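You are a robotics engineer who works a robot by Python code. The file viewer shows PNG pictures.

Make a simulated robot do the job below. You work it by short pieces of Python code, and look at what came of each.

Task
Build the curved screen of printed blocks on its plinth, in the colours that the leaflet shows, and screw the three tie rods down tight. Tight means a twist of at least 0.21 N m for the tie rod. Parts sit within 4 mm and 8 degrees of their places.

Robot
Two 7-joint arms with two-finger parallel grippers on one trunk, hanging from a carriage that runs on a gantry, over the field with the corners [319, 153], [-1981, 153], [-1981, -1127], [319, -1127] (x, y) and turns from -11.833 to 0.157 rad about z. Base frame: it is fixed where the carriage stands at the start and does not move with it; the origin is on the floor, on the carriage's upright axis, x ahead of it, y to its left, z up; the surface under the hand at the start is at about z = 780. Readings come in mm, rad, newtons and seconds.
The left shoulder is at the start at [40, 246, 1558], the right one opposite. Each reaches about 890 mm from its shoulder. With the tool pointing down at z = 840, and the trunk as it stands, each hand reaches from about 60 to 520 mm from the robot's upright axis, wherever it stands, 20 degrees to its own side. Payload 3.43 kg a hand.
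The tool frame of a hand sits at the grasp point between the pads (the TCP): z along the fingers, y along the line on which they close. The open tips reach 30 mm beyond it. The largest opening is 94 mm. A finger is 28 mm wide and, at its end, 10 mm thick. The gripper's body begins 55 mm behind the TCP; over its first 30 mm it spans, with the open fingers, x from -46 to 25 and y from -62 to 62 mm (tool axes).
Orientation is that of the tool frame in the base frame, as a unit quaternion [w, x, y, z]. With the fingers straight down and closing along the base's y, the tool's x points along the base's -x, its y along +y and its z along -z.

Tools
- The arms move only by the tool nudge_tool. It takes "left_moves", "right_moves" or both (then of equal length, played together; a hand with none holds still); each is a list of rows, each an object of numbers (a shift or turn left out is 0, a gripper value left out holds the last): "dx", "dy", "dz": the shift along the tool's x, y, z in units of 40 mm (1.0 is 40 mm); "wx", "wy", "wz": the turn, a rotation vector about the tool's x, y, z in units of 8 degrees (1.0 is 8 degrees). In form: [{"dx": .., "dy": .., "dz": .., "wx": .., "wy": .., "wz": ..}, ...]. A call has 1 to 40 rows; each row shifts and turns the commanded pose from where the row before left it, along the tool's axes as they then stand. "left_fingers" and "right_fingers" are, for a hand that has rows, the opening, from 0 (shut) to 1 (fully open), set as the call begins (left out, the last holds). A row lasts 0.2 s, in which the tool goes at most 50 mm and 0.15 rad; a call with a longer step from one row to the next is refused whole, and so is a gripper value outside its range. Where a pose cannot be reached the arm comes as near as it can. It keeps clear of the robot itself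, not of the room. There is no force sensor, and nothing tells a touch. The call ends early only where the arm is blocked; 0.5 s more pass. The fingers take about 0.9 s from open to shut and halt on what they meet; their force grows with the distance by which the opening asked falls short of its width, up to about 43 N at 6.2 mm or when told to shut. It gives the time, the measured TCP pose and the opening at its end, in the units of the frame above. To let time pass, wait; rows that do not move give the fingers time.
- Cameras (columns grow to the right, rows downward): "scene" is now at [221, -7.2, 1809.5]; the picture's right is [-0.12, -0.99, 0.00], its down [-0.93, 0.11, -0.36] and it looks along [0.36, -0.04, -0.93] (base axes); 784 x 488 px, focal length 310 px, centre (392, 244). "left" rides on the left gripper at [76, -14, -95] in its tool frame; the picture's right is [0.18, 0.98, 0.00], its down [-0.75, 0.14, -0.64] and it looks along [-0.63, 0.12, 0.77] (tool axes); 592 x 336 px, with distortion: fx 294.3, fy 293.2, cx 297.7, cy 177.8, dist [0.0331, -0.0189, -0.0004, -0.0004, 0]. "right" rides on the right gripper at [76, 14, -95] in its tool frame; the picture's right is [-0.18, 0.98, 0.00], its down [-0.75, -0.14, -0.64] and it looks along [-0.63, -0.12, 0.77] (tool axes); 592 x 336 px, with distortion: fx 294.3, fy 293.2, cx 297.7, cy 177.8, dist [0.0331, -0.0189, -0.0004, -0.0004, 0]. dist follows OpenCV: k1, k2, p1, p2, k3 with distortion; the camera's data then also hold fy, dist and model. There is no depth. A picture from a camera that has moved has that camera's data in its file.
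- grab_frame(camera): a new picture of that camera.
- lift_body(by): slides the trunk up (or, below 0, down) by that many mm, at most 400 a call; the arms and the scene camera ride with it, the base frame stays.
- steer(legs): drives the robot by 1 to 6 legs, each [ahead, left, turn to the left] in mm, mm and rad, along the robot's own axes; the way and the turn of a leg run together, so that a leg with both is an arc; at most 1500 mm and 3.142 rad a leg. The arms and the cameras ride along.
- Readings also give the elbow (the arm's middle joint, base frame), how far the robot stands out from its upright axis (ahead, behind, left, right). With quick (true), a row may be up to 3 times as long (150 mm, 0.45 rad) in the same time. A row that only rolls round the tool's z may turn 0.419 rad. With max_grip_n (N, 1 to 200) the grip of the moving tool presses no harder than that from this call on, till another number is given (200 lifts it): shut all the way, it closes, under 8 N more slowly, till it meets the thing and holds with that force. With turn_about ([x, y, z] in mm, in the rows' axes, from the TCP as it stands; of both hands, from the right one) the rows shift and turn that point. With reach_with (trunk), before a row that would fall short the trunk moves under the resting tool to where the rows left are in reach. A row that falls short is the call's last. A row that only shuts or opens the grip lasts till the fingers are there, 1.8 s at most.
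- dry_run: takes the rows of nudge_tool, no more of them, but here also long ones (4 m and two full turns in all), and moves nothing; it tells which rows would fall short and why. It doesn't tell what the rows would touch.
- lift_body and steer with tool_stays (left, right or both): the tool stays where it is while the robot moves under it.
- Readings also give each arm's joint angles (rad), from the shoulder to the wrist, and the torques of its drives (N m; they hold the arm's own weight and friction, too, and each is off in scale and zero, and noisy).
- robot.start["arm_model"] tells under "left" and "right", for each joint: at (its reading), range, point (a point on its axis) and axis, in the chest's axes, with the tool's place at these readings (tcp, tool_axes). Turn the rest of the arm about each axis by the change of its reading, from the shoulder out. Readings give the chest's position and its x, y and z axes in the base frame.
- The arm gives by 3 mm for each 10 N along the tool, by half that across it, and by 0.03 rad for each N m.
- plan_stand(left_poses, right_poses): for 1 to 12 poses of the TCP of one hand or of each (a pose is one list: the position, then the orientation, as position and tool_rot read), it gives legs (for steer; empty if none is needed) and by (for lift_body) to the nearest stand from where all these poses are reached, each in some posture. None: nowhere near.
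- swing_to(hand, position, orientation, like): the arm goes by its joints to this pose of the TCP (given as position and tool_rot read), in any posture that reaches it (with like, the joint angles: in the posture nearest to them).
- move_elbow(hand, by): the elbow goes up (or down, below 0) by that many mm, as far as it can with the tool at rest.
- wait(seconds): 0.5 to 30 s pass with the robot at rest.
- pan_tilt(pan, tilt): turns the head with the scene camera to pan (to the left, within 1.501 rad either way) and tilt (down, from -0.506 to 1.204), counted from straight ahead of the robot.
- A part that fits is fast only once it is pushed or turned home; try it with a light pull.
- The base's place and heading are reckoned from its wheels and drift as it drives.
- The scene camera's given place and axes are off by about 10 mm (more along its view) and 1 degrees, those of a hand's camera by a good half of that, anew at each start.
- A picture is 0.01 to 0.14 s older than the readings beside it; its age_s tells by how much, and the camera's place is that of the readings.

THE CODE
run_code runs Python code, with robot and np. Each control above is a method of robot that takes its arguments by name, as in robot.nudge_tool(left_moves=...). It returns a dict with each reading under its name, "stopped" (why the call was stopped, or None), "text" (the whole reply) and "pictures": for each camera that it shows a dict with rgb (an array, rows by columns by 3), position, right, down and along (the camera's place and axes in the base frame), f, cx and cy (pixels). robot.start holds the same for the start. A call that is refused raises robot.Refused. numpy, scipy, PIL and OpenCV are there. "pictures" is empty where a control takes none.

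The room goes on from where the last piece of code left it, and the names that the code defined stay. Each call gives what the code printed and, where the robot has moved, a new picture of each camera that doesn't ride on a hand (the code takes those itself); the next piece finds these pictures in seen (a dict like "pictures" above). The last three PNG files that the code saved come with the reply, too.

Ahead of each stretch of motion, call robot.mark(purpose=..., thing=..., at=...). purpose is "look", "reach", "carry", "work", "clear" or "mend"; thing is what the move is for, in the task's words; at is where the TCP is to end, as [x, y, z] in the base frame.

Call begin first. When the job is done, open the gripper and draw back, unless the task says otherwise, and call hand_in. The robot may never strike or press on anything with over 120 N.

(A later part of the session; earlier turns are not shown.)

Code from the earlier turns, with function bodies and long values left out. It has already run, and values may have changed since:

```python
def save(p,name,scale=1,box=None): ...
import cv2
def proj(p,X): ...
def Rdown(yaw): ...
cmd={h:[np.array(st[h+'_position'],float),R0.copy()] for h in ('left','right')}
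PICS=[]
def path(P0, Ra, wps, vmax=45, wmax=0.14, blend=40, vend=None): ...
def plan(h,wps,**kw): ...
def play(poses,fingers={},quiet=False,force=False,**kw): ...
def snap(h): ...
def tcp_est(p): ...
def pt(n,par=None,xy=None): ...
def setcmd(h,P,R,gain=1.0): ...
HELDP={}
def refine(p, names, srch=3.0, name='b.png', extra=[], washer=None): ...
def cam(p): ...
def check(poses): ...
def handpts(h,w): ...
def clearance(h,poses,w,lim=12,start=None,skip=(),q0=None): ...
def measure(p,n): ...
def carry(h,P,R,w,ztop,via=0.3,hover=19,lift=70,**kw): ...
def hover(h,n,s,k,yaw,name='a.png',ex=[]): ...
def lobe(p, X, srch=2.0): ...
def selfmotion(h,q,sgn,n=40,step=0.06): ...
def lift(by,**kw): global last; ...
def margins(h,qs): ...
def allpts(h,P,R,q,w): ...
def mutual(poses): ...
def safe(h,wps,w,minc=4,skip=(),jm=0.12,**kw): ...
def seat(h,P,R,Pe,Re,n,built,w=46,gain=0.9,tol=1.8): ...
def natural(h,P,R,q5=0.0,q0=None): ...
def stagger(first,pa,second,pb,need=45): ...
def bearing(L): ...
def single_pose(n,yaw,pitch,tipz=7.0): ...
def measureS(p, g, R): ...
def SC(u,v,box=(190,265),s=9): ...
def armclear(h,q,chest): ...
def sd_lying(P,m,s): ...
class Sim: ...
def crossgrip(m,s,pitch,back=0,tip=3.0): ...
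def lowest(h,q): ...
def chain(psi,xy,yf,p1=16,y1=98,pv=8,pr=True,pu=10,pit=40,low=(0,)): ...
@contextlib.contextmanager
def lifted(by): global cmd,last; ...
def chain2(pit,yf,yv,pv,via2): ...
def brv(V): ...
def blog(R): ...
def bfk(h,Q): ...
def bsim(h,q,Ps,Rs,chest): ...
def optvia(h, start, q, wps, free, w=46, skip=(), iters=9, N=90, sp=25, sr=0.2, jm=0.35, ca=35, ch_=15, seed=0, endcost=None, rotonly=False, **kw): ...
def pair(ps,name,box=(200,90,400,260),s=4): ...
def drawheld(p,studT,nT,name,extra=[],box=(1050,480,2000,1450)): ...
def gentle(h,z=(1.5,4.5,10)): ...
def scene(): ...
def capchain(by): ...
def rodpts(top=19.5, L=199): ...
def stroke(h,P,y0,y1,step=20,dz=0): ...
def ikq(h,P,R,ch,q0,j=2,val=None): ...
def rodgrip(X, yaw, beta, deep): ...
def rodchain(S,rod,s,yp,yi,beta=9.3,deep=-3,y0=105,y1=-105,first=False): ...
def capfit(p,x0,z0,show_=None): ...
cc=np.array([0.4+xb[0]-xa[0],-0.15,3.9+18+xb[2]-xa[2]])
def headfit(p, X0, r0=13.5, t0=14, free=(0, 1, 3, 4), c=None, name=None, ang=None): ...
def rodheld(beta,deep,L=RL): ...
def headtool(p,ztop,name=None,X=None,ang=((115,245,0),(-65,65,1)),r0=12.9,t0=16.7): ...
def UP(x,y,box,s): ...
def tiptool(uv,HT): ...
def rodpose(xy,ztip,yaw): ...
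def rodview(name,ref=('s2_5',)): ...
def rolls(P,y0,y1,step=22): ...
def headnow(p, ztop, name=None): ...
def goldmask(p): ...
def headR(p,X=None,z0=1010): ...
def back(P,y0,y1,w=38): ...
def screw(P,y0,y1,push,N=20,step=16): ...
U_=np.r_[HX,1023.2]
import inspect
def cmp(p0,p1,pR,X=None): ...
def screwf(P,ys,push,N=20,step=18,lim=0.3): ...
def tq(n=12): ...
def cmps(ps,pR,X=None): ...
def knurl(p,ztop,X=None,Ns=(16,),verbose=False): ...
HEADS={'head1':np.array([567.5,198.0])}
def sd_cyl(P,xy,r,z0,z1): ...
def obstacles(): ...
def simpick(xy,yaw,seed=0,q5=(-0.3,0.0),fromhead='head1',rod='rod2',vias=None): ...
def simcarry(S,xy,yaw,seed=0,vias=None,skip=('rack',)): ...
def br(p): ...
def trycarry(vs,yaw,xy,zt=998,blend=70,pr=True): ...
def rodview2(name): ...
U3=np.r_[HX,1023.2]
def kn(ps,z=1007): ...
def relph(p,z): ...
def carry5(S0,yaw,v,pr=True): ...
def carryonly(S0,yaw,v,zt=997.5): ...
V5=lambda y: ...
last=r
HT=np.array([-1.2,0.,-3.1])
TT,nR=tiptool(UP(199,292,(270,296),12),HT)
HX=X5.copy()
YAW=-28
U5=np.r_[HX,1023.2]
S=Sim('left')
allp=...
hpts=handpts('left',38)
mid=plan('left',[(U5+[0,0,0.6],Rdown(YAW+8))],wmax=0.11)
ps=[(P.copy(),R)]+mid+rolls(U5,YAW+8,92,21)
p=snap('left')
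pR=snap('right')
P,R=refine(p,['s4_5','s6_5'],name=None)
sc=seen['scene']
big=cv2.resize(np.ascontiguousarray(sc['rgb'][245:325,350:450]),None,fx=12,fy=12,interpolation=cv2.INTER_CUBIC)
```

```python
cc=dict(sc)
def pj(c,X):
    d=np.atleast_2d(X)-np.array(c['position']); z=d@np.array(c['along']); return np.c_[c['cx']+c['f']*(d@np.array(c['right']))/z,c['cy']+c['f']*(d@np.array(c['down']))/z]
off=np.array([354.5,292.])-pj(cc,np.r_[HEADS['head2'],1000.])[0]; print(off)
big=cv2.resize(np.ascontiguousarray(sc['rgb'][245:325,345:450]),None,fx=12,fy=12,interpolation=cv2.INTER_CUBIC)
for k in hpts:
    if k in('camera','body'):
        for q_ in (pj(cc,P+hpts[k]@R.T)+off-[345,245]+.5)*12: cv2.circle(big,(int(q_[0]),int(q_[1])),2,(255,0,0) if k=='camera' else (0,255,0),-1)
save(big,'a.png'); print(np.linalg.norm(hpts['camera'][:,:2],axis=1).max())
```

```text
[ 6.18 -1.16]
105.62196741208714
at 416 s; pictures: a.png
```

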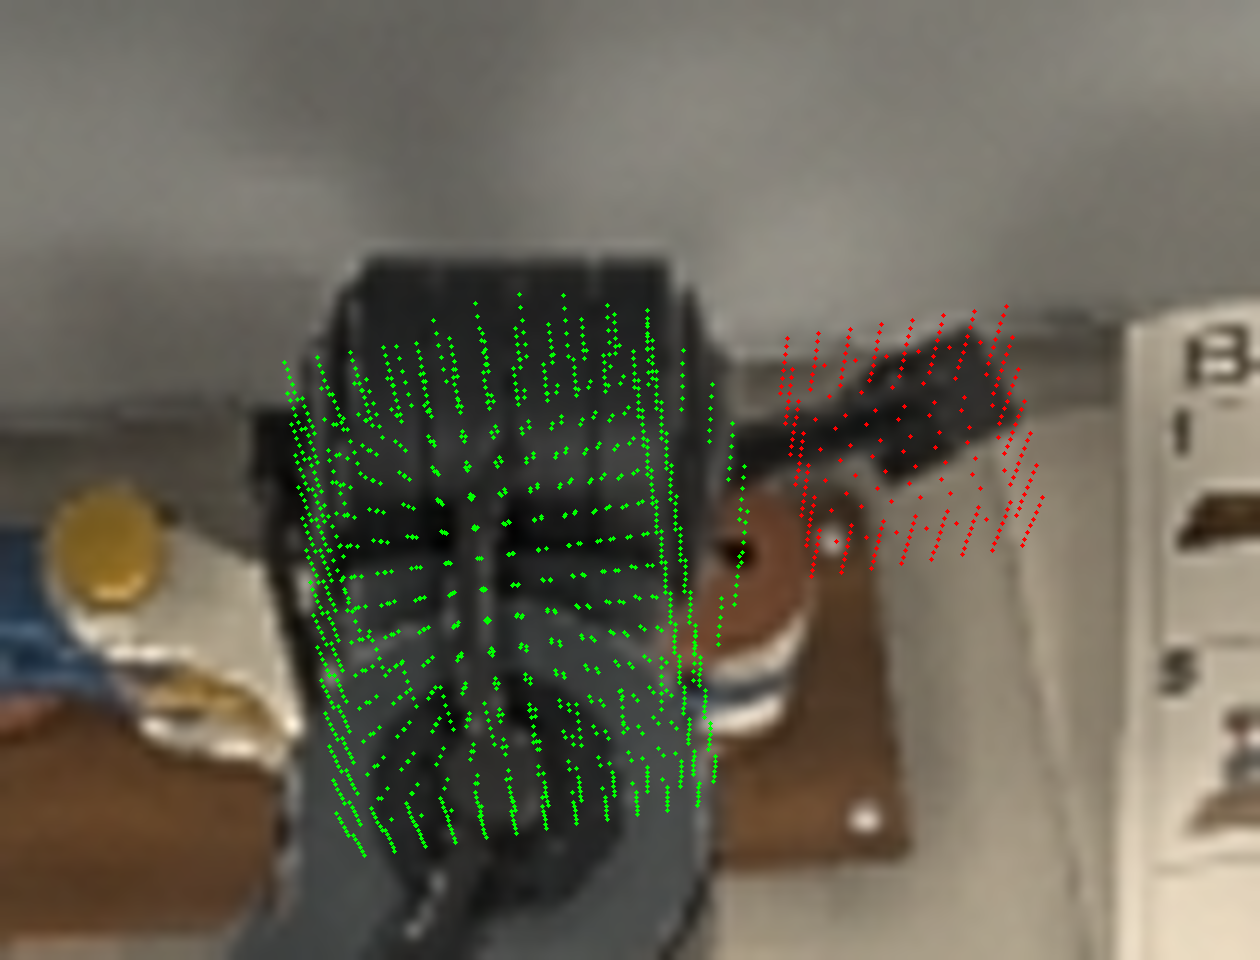

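```python
setcmd('left',P,R,gain=0.3)
pp=rolls(U5,92,-285,18); print(len(pp),check({'left':pp}))
p0,p1,pR=screw(U5,92,-285,1.6,step=18)
print(headR(pR)); cmps([p0,p1],pR); kn([p0,p1],1009)
```

```text
22 True
t 422.6 w 27.2 27.0 tcp z 1023.5 -> 1022.3 head in tool [-0.17 -0.14 13.  ] [-0.93 -0.28 13.  ] j7 -0.08 -0.01 yaw 74.9 None
   torques [18.3, -1.93, 6.27, 2.06, 0.18, -0.43, -0.01] q [0.948, 0.07, -1.785, 1.127, -1.061, -0.447, -2.4] xy [0.5 1. ]
[(987.6, 1008.8), (987.3, 1008.6), (980.0, 984.9)]
91.9 [(0.22, 19.3), (0.15, 13.7)] rel [17.4, 11.8]
74.9 [(0.18, 4.2), (0.33, 21.9)] rel [19.3, 14.5]
at 423 s; pictures: scene, a.png
```

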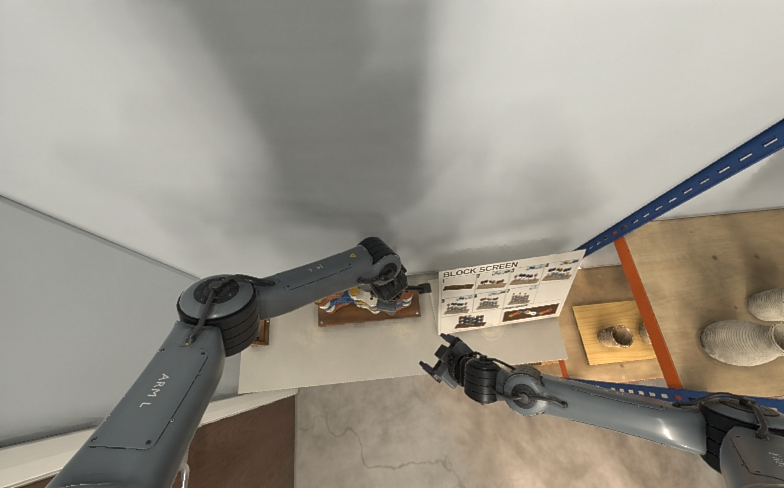

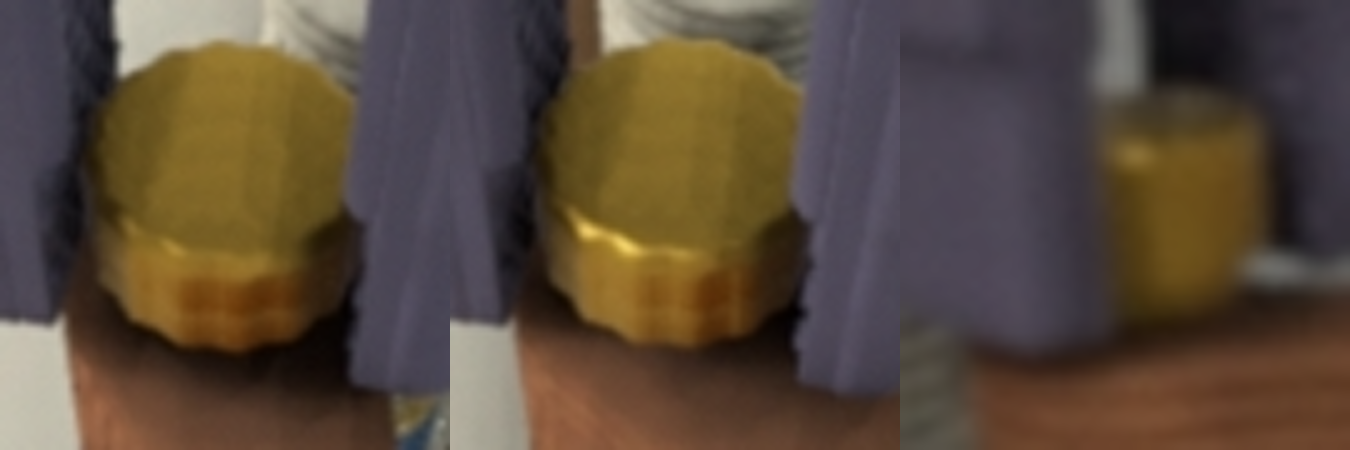

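```python
for i in range(2):
    Pz=U5-[0,0,0.4*(i+1)]
    pp=rolls(Pz,-285,92,22.5)+rolls(Pz,92,-285,18); cl=[c for c in clearance('left',pp,38,lim=22) if c[1]!='fingers']; m=margins('left',clearance.q); print(cl,m.round(2))
    if m.min()<0.22 or (cl and cl[0][0]<15): print('tight'); break
    back(Pz,-285,92)
    p0,p1,pR=screw(Pz,92,-285,1.2,step=18)
    sl=(relph(p1,1007)-relph(p0,1007)+11.25)%22.5-11.25
    print(headR(pR),'slip',round(sl,1))
    if last['left_joint torques'][6]<-0.19 or last['stopped']: break
cmps([p0,p1],pR)
```

```text
[(19.5, 'camera', 'wall', 'row 34')] [1.23 0.26 0.77 1.06 0.3  0.57 0.62]
t 433.7 w 27.3 26.9 tcp z 1023.3 -> 1021.9 head in tool [-1.19  0.08 13.  ] [-1.63 -0.26 13.  ] j7 -0.12 -0.07 yaw 75.1 None
   torques [17.61, -3.5, 6.1, 2.66, 0.04, 0.13, -0.07] q [0.965, 0.061, -1.82, 1.131, -1.047, -0.426, -2.372] xy [ 0.  -0.2]
[(987.3, 1007.6), (980.0, 1007.1), (980.0, 983.5)] slip -3.7
[(19.5, 'camera', 'wall', 'row 34')] [1.24 0.28 0.73 1.06 0.3  0.57 0.64]
t 444.8 w 27.1 27.0 tcp z 1022.8 -> 1021.7 head in tool [-0.25 -0.15 13.  ] [-0.65 -0.17 13.  ] j7 -0.05 -0.08 yaw 75.0 None
   torques [18.51, -3.25, 6.4, 1.91, 0.27, -0.19, -0.08] q [0.977, 0.056, -1.84, 1.131, -1.042, -0.407, -2.358] xy [ 0.3 -0.5]
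[(986.1, 1006.6), (980.0, 1006.2), (980.0, 983.6)] slip -4.6
at 445 s; pictures: scene, a.png
```

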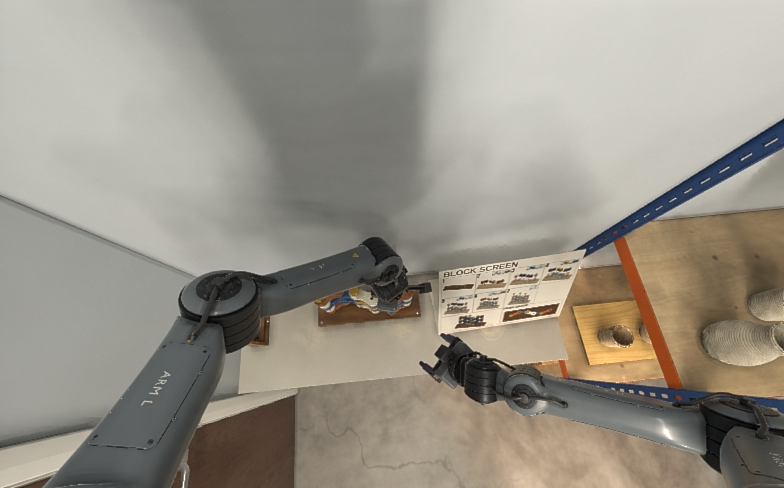

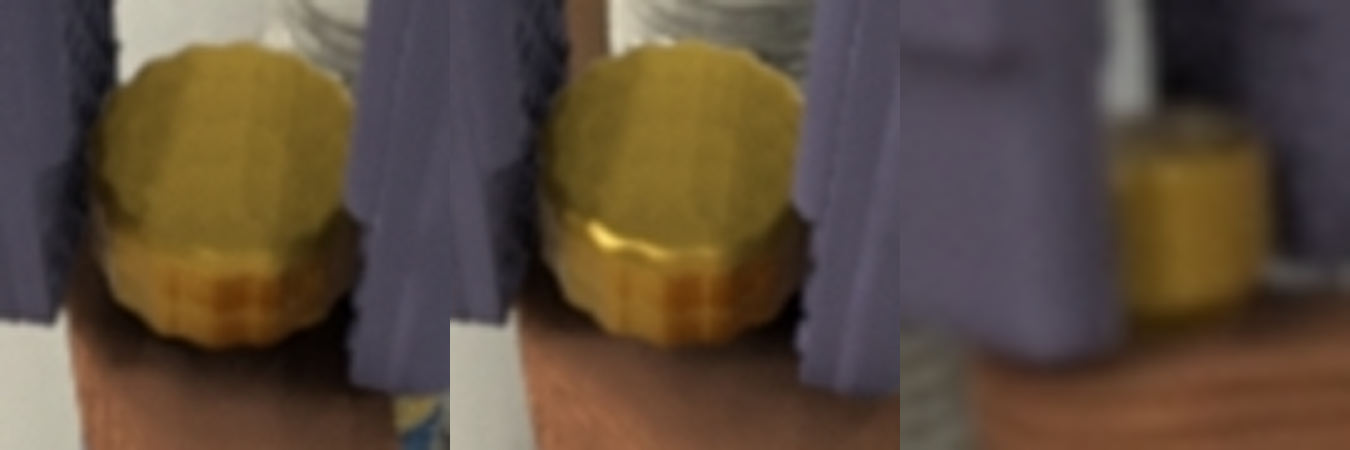

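```python
Pz=U5-[0,0,1.0]
pp=rolls(Pz,-285,100,22.5)+rolls(Pz,100,-305,18); cl=[c for c in clearance('left',pp,38,lim=22) if c[1]!='fingers']; m=margins('left',clearance.q); print(cl,m.round(2))
assert m.min()>0.22 and cl[0][0]>15
robot.mark(purpose='work',thing='tie rod 3: tighten',at=Pz.round(1).tolist())
back(Pz,-285,100)
ps,pR=screwf(Pz,[100,-215,-262,-305],0.9,N=200,step=17,lim=0.35)
print(headR(pR)); cmps(ps,pR); kn(ps,1005.3)
```

```text
[(19.5, 'camera', 'wall', 'row 4')] [1.24 0.27 0.62 1.06 0.3  0.57 0.37]
closed 26.9 j7 -0.04
 to -215 t 455.2 w 26.6 torques [17.01, -3.88, 5.15, 4.02, -0.19, 0.01, -0.17] yaw 145.4 z 1021.4 None
 to -262 t 456.5 w 26.5 torques [18.36, -2.81, 5.46, 3.57, -0.6, -0.04, -0.53] yaw 99.0 z 1021.2 None
[(980.0, 984.4), (980.0, 982.9), (980.0, 983.4)]
100.2 [(0.26, 13.3), (0.11, 11.0)] rel [3.1, 0.8]
145.4 [(0.22, 11.6), (0.28, 14.3)] rel [1.2, 3.9]
99.0 [(0.19, 22.1), (0.14, 18.8)] rel [13.1, 9.8]
at 456 s; pictures: scene, a.png
```

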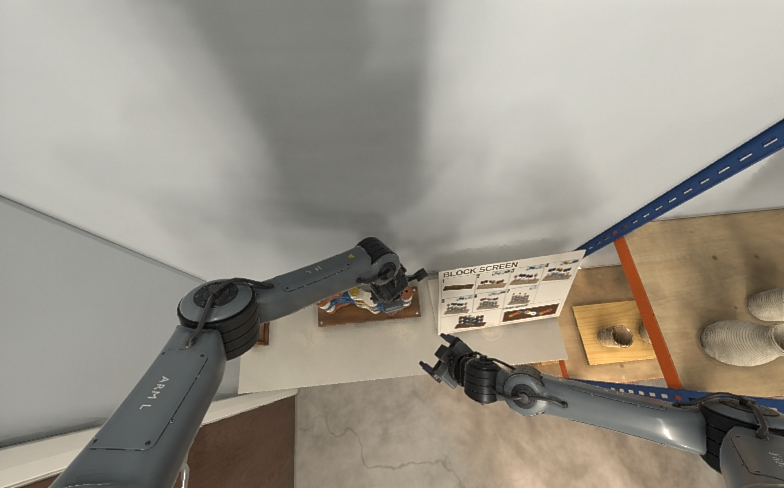

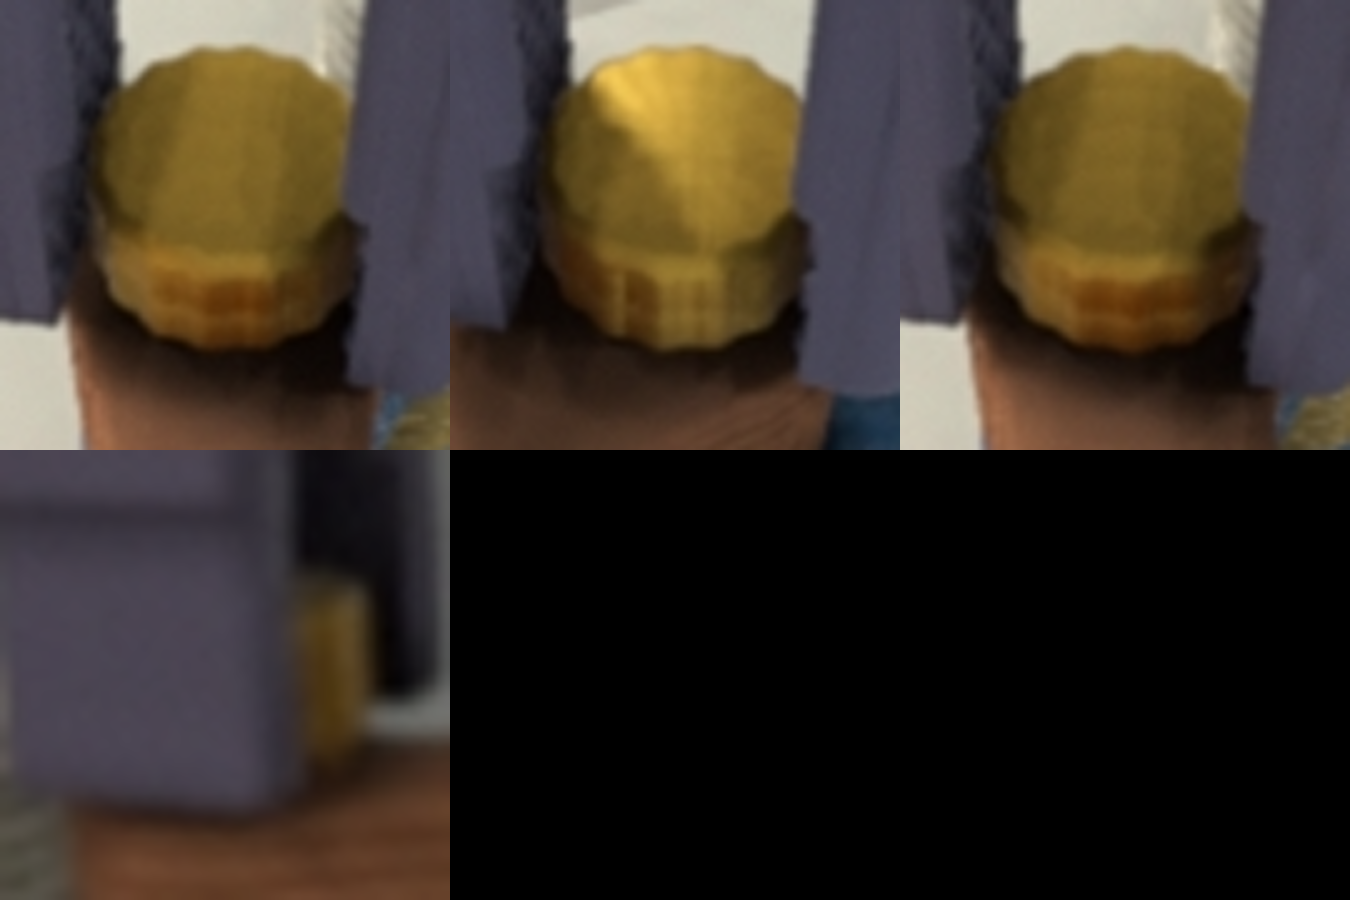

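```python
HEADS['head3']=np.array(HX)
P,R=cmd['left']
for E,y in (((430,150,1100),-215),((420,200,1090),-200),((430,150,1100),-262),((400,200,1080),-170)):
    ps=[(P.copy(),R)]+path(P,R,[(P+[0,0,36],R),(np.array(E,float),Rdown(y))],blend=20)
    cl=clearance('left',ps,94,lim=25); print(E,y,len(ps),margins('left',clearance.q).round(2),clearance.q[-1].round(2),cl[:7],mutual({'left':ps}))
```

```text
(430, 150, 1100) -215 9 [1.96 0.48 0.82 0.56 0.17 1.28 0.98] [ 0.81  0.67 -1.58  1.95 -1.29 -0.73 -1.01] [(31.3, 'arm', 'wall', 'row 1')] (np.float64(116.2), 0)
(420, 200, 1090) -200 11 [1.89 0.48 0.82 0.53 0.23 1.27 0.98] [ 0.74  0.83 -1.54  1.99 -1.18 -0.73 -0.92] [(11.3, 'arm', 'frame', 'row 10'), (30.2, 'arm', 'wallL', 'row 10'), (31.2, 'arm', 'wall', 'row 1')] (np.float64(116.2), 0)
(430, 150, 1100) -262 8 [2.   0.48 0.82 0.55 0.25 1.34 0.98] [ 0.94  0.66 -1.75  1.96 -1.2  -0.67 -1.78] [(31.3, 'arm', 'wall', 'row 1')] (np.float64(116.2), 0)
(400, 200, 1080) -170 15 [1.76 0.48 0.82 0.52 0.21 1.2  0.98] [ 0.61  0.84 -1.46  2.   -1.17 -0.8  -0.45] [(5.6, 'arm', 'frame', 'row 14'), (24.5, 'arm', 'wallL', 'row 14'), (31.3, 'arm', 'wall', 'row 1')] (np.float64(116.2), 0)
at 456 s; pictures: none, as the robot has not moved
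```

```python
E=np.array([440,115,1105.])
ps=[(P.copy(),R)]+path(P,R,[(P+[0,0,36],R),(E,R)],blend=20)
cl=clearance('left',ps,94,lim=35); m=margins('left',clearance.q); print(m.round(2),cl,mutual({'left':ps}))
assert m.min()>0.23
robot.mark(purpose='clear',thing='tie rod 3',at=E.tolist())
r=play({'left':ps},{'left':94})
pR=snap('right'); print([headR(pR,x) for x in HEADS.values()]); save(np.ascontiguousarray(pR['rgb'][::-1,::-1]),'a.png',4,(120,20,430,336))
p=snap('left'); save(np.ascontiguousarray(p['rgb'][::-1,::-1]),'b.png',2)
```

```text
[2.   0.48 0.82 0.61 0.2  1.35 0.98] [(28.4, 'fingers', 'cM', 'row 0'), (28.4, 'fingers', 'cW', 'row 0'), (31.3, 'arm', 'wall', 'row 1'), (31.7, 'fingers', 'head3', 'row 2')] (np.float64(116.2), 0)
Traceback (most recent call last):
  File "code258", line 4, in <module>
    assert m.min()>0.23
           ^^^^^^^^^^^^
AssertionError
at 456 s; pictures: none, as the robot has not moved
```

```python
for E,y in (((450,130,1075),-262),((440,140,1080),-275),((445,120,1070),-280),((470,130,1100),-280),((450,110,1100),-290)):
    ps=[(P.copy(),R)]+path(P,R,[(P+[0,0,36],R),(np.array(E,float),Rdown(y))],blend=20)
    cl=clearance('left',ps,94,lim=35); print(E,y,len(ps),margins('left',clearance.q).round(2),clearance.q[-1].round(2),cl[:7],mutual({'left':ps}))
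```

```text
(450, 130, 1075) -262 7 [2.01 0.48 0.81 0.69 0.29 1.36 0.98] [ 0.93  0.57 -1.76  1.82 -1.15 -0.65 -1.84] [(28.4, 'fingers', 'cM', 'row 0'), (28.4, 'fingers', 'cW', 'row 0'), (30.7, 'fingers', 'head3', 'row 2'), (31.3, 'arm', 'wall', 'row 1'), (33.4, 'fingers', 'head2', 'row 3')] (np.float64(116.2), 0)
(440, 140, 1080) -275 8 [2.   0.48 0.75 0.64 0.29 1.36 0.96] [ 0.97  0.6  -1.81  1.87 -1.12 -0.64 -2.04] [(28.4, 'fingers', 'cM', 'row 0'), (28.4, 'fingers', 'cW', 'row 0'), (31.1, 'fingers', 'head3', 'row 2'), (31.4, 'arm', 'wall', 'row 1')] (np.float64(116.2), 0)
(445, 120, 1070) -280 7 [2.   0.48 0.73 0.7  0.3  1.38 0.89] [ 0.97  0.53 -1.84  1.81 -1.11 -0.63 -2.12] [(28.4, 'fingers', 'cM', 'row 0'), (28.4, 'fingers', 'cW', 'row 0'), (28.8, 'fingers', 'head3', 'row 2'), (31.3, 'arm', 'wall', 'row 1')] (np.float64(112.2), 3)
(470, 130, 1100) -280 7 [1.94 0.48 0.78 0.67 0.27 1.43 0.9 ] [ 1.03  0.57 -1.78  1.85 -1.19 -0.57 -2.1 ] [(28.4, 'fingers', 'cM', 'row 0'), (28.4, 'fingers', 'cW', 'row 0'), (31.3, 'arm', 'wall', 'row 1'), (33.4, 'fingers', 'head3', 'row 1')] (np.float64(116.2), 0)
(450, 110, 1100) -290 7 [1.93 0.48 0.74 0.64 0.27 1.41 0.82] [ 1.03  0.51 -1.83  1.87 -1.19 -0.6  -2.18] [(28.4, 'fingers', 'cM', 'row 0'), (28.4, 'fingers', 'cW', 'row 0'), (31.3, 'arm', 'wall', 'row 1'), (31.4, 'fingers', 'head3', 'row 2')] (np.float64(111.9), 3)
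at 456 s; pictures: none, as the robot has not moved
```

```python
E=np.array([425,138,1080.])
ps=[(P.copy(),R)]+path(P,R,[(P+[0,0,36],R),(E,Rdown(-275))],blend=20)
cl=clearance('left',ps,94,lim=35); m=margins('left',clearance.q); print(m.round(2),cl,mutual({'left':ps}))
assert m.min()>0.23
robot.mark(purpose='clear',thing='tie rod 3',at=E.tolist())
r=play({'left':ps},{'left':94})
pR=snap('right'); print([headR(pR,x) for x in HEADS.values()]); save(np.ascontiguousarray(pR['rgb'][::-1,::-1]),'a.png',4,(120,20,430,336))
p=snap('left'); save(np.ascontiguousarray(p['rgb'][::-1,::-1]),'b.png',2)
```

```text
[2.   0.48 0.74 0.61 0.29 1.33 0.98] [(28.4, 'fingers', 'cM', 'row 0'), (28.4, 'fingers', 'cW', 'row 0'), (29.8, 'fingers', 'head3', 'row 2'), (31.3, 'arm', 'wall', 'row 1')] (np.float64(114.8), 3)
left pos [ 424.9  137.2 1080.2] d [-0.1 -0.8  0.2] drot(deg) [ 0.15 -0.17  0.38] yaw 85.4 w 94.1 elb [427.3, 411.3, 1443.1] q [0.935, 0.597, -1.812, 1.902, -1.136, -0.688, -2.011]
 t 459.2 chest [153.0, -0.4, 1624.6] stopped None
[[(985.2, 1004.3), (984.7, 1004.7), (984.3, 1004.9)], [(987.1, 1005.2), (986.4, 1005.6), (986.7, 1005.8)], [(985.9, 1006.5), (984.1, 1006.5), (984.5, 1006.7)]]
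at 459 s; pictures: scene, a.png, b.png
```

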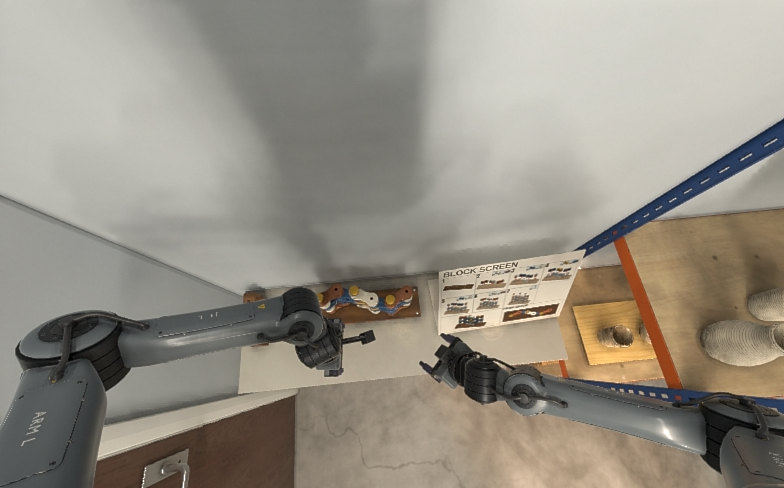

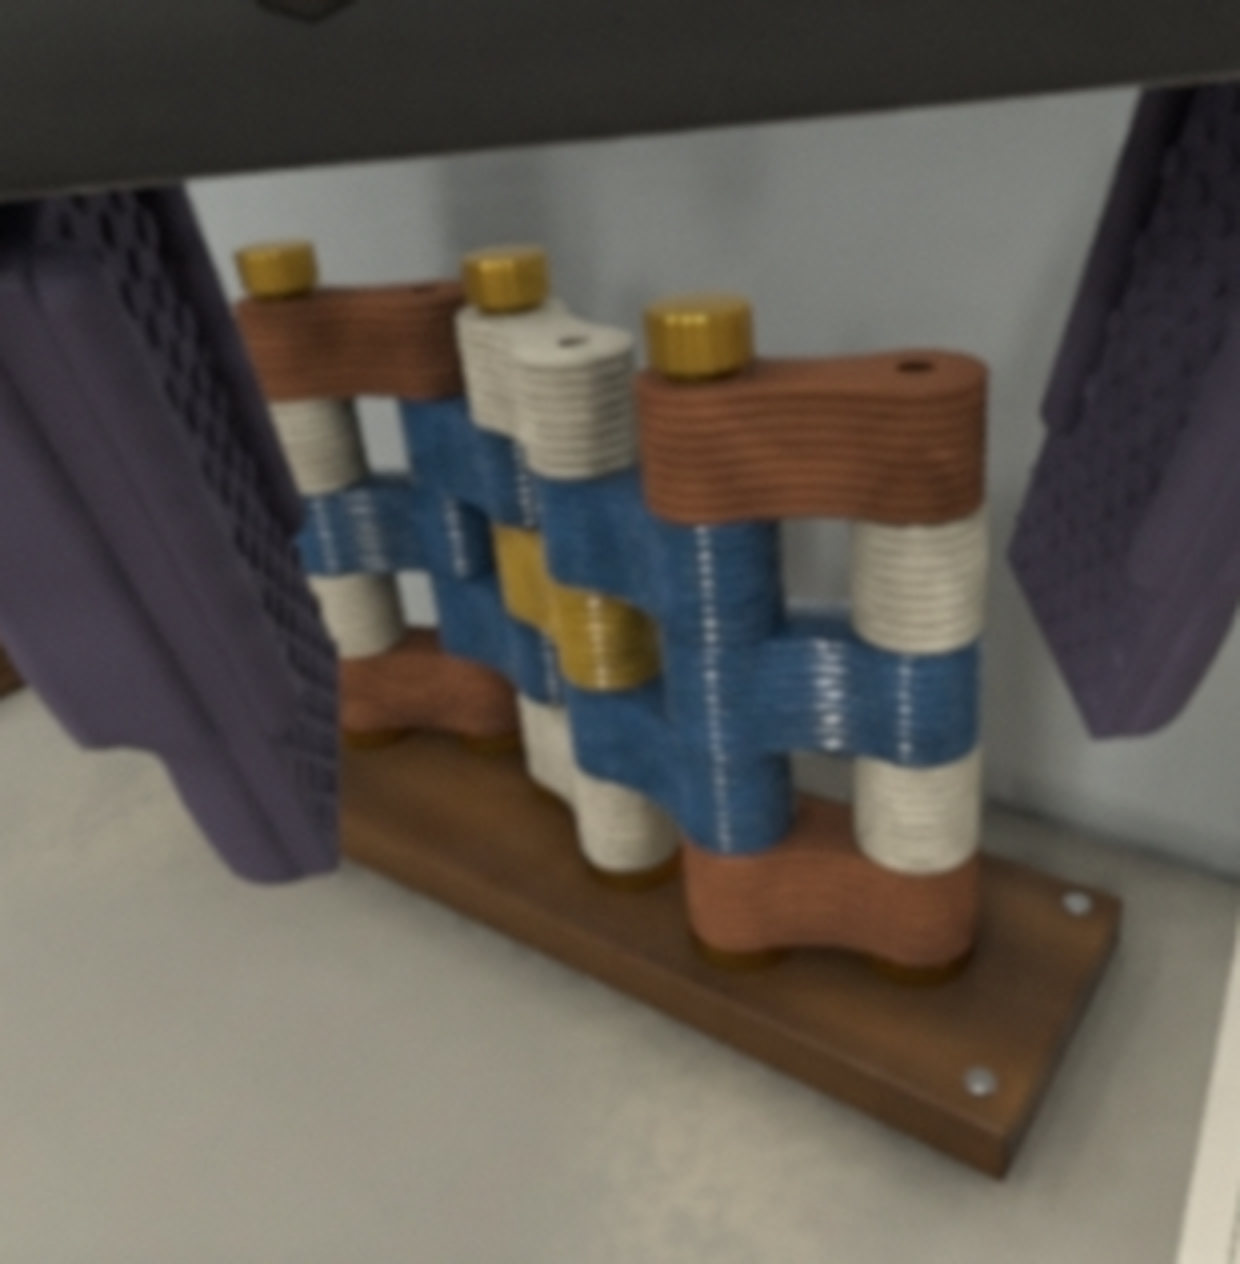

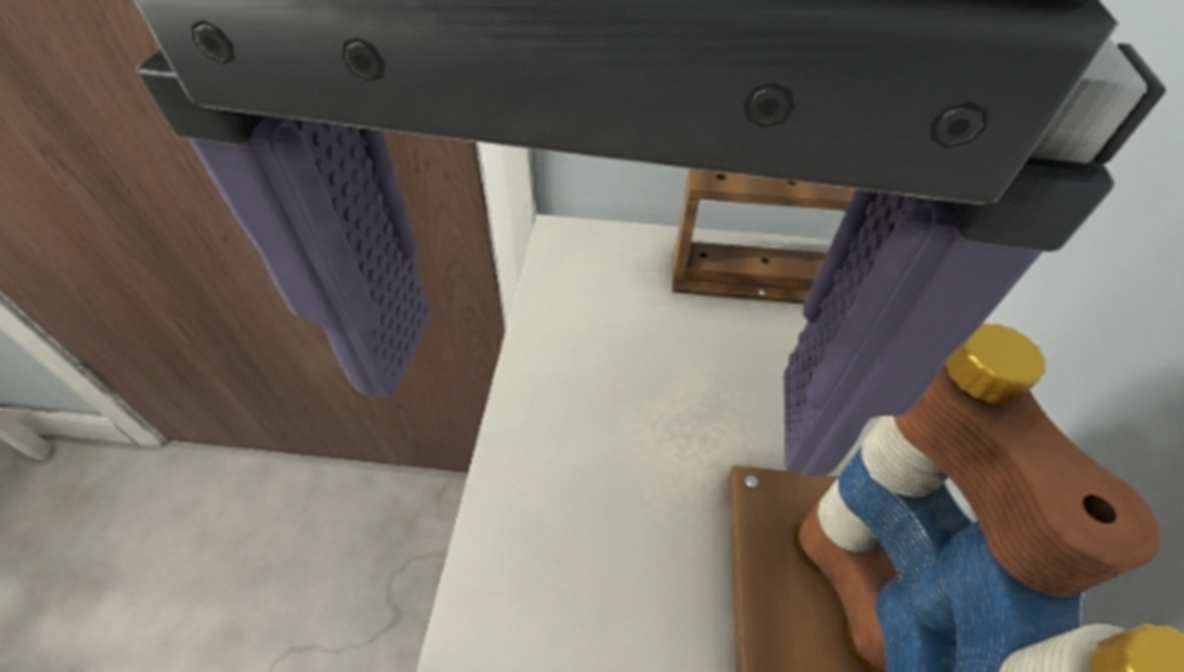

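```python
s=scene(); save(s['rgb'],'a.png',8,(432,245,592,340))
save(np.ascontiguousarray(pR['rgb'][::-1,::-1]),'b.png',9,(170,65,330,135))
print(last['left_width'],last['right_width'],last['left_position'],last['right_position'])
# best earlier hand picture of the leaflet
best=[]
for q_ in PICS:
    try:
        c=cam(q_); X=np.array([[600,-200,900.],[600,-300,900],[600,-400,900]]); d=(X-np.array(c['position']))@np.array(c['along']); uv=proj(c,X)
        n=int(((uv[:,0]>20)&(uv[:,0]<570)&(uv[:,1]>0)&(uv[:,1]<250)&(d>50)).sum())
        if n>=2: best.append((n,round(float(d.mean())),q_['id'],q_['hand']))
    except Exception as e: pass
print(sorted(best,key=lambda t:(-t[0],t[1]))[:8])
```

```text
94.1 80.4 [424.9, 137.2, 1080.2] [386.0, -114.3, 1029.3]
[(3, 335, 121, 'left'), (3, 335, 122, 'left'), (3, 343, 120, 'left'), (3, 361, 3, 'right'), (3, 361, 6, 'right'), (3, 363, 0, 'right'), (3, 371, 9, 'right'), (3, 403, 234, 'left')]
at 459 s; pictures: a.png, b.png
```

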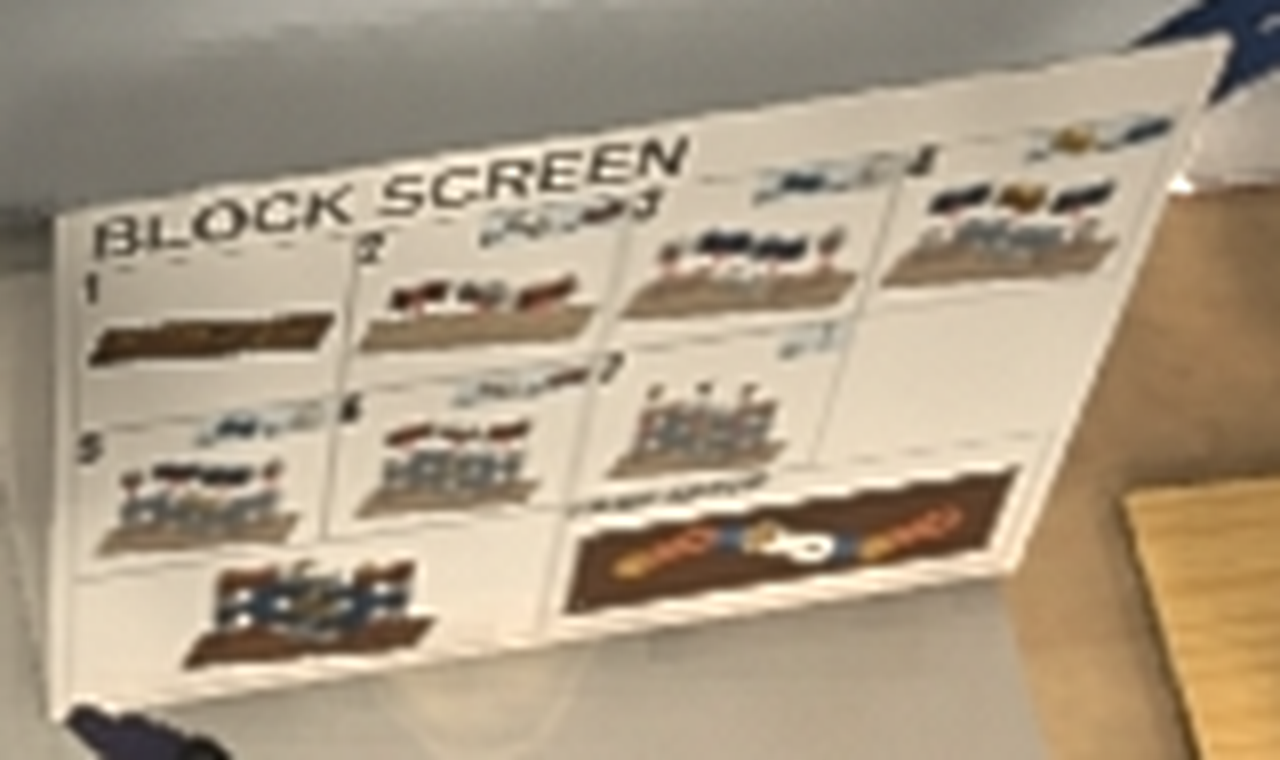

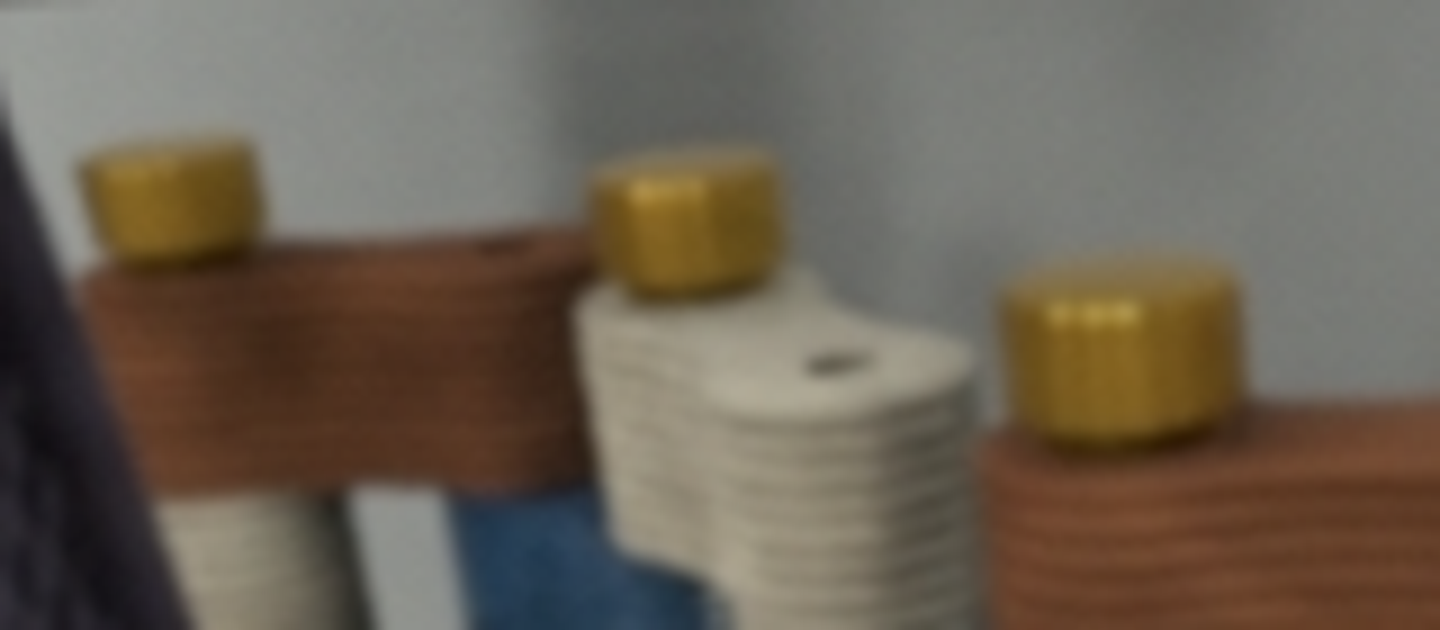

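Request:
hand_in()

```text
Handed in.
```

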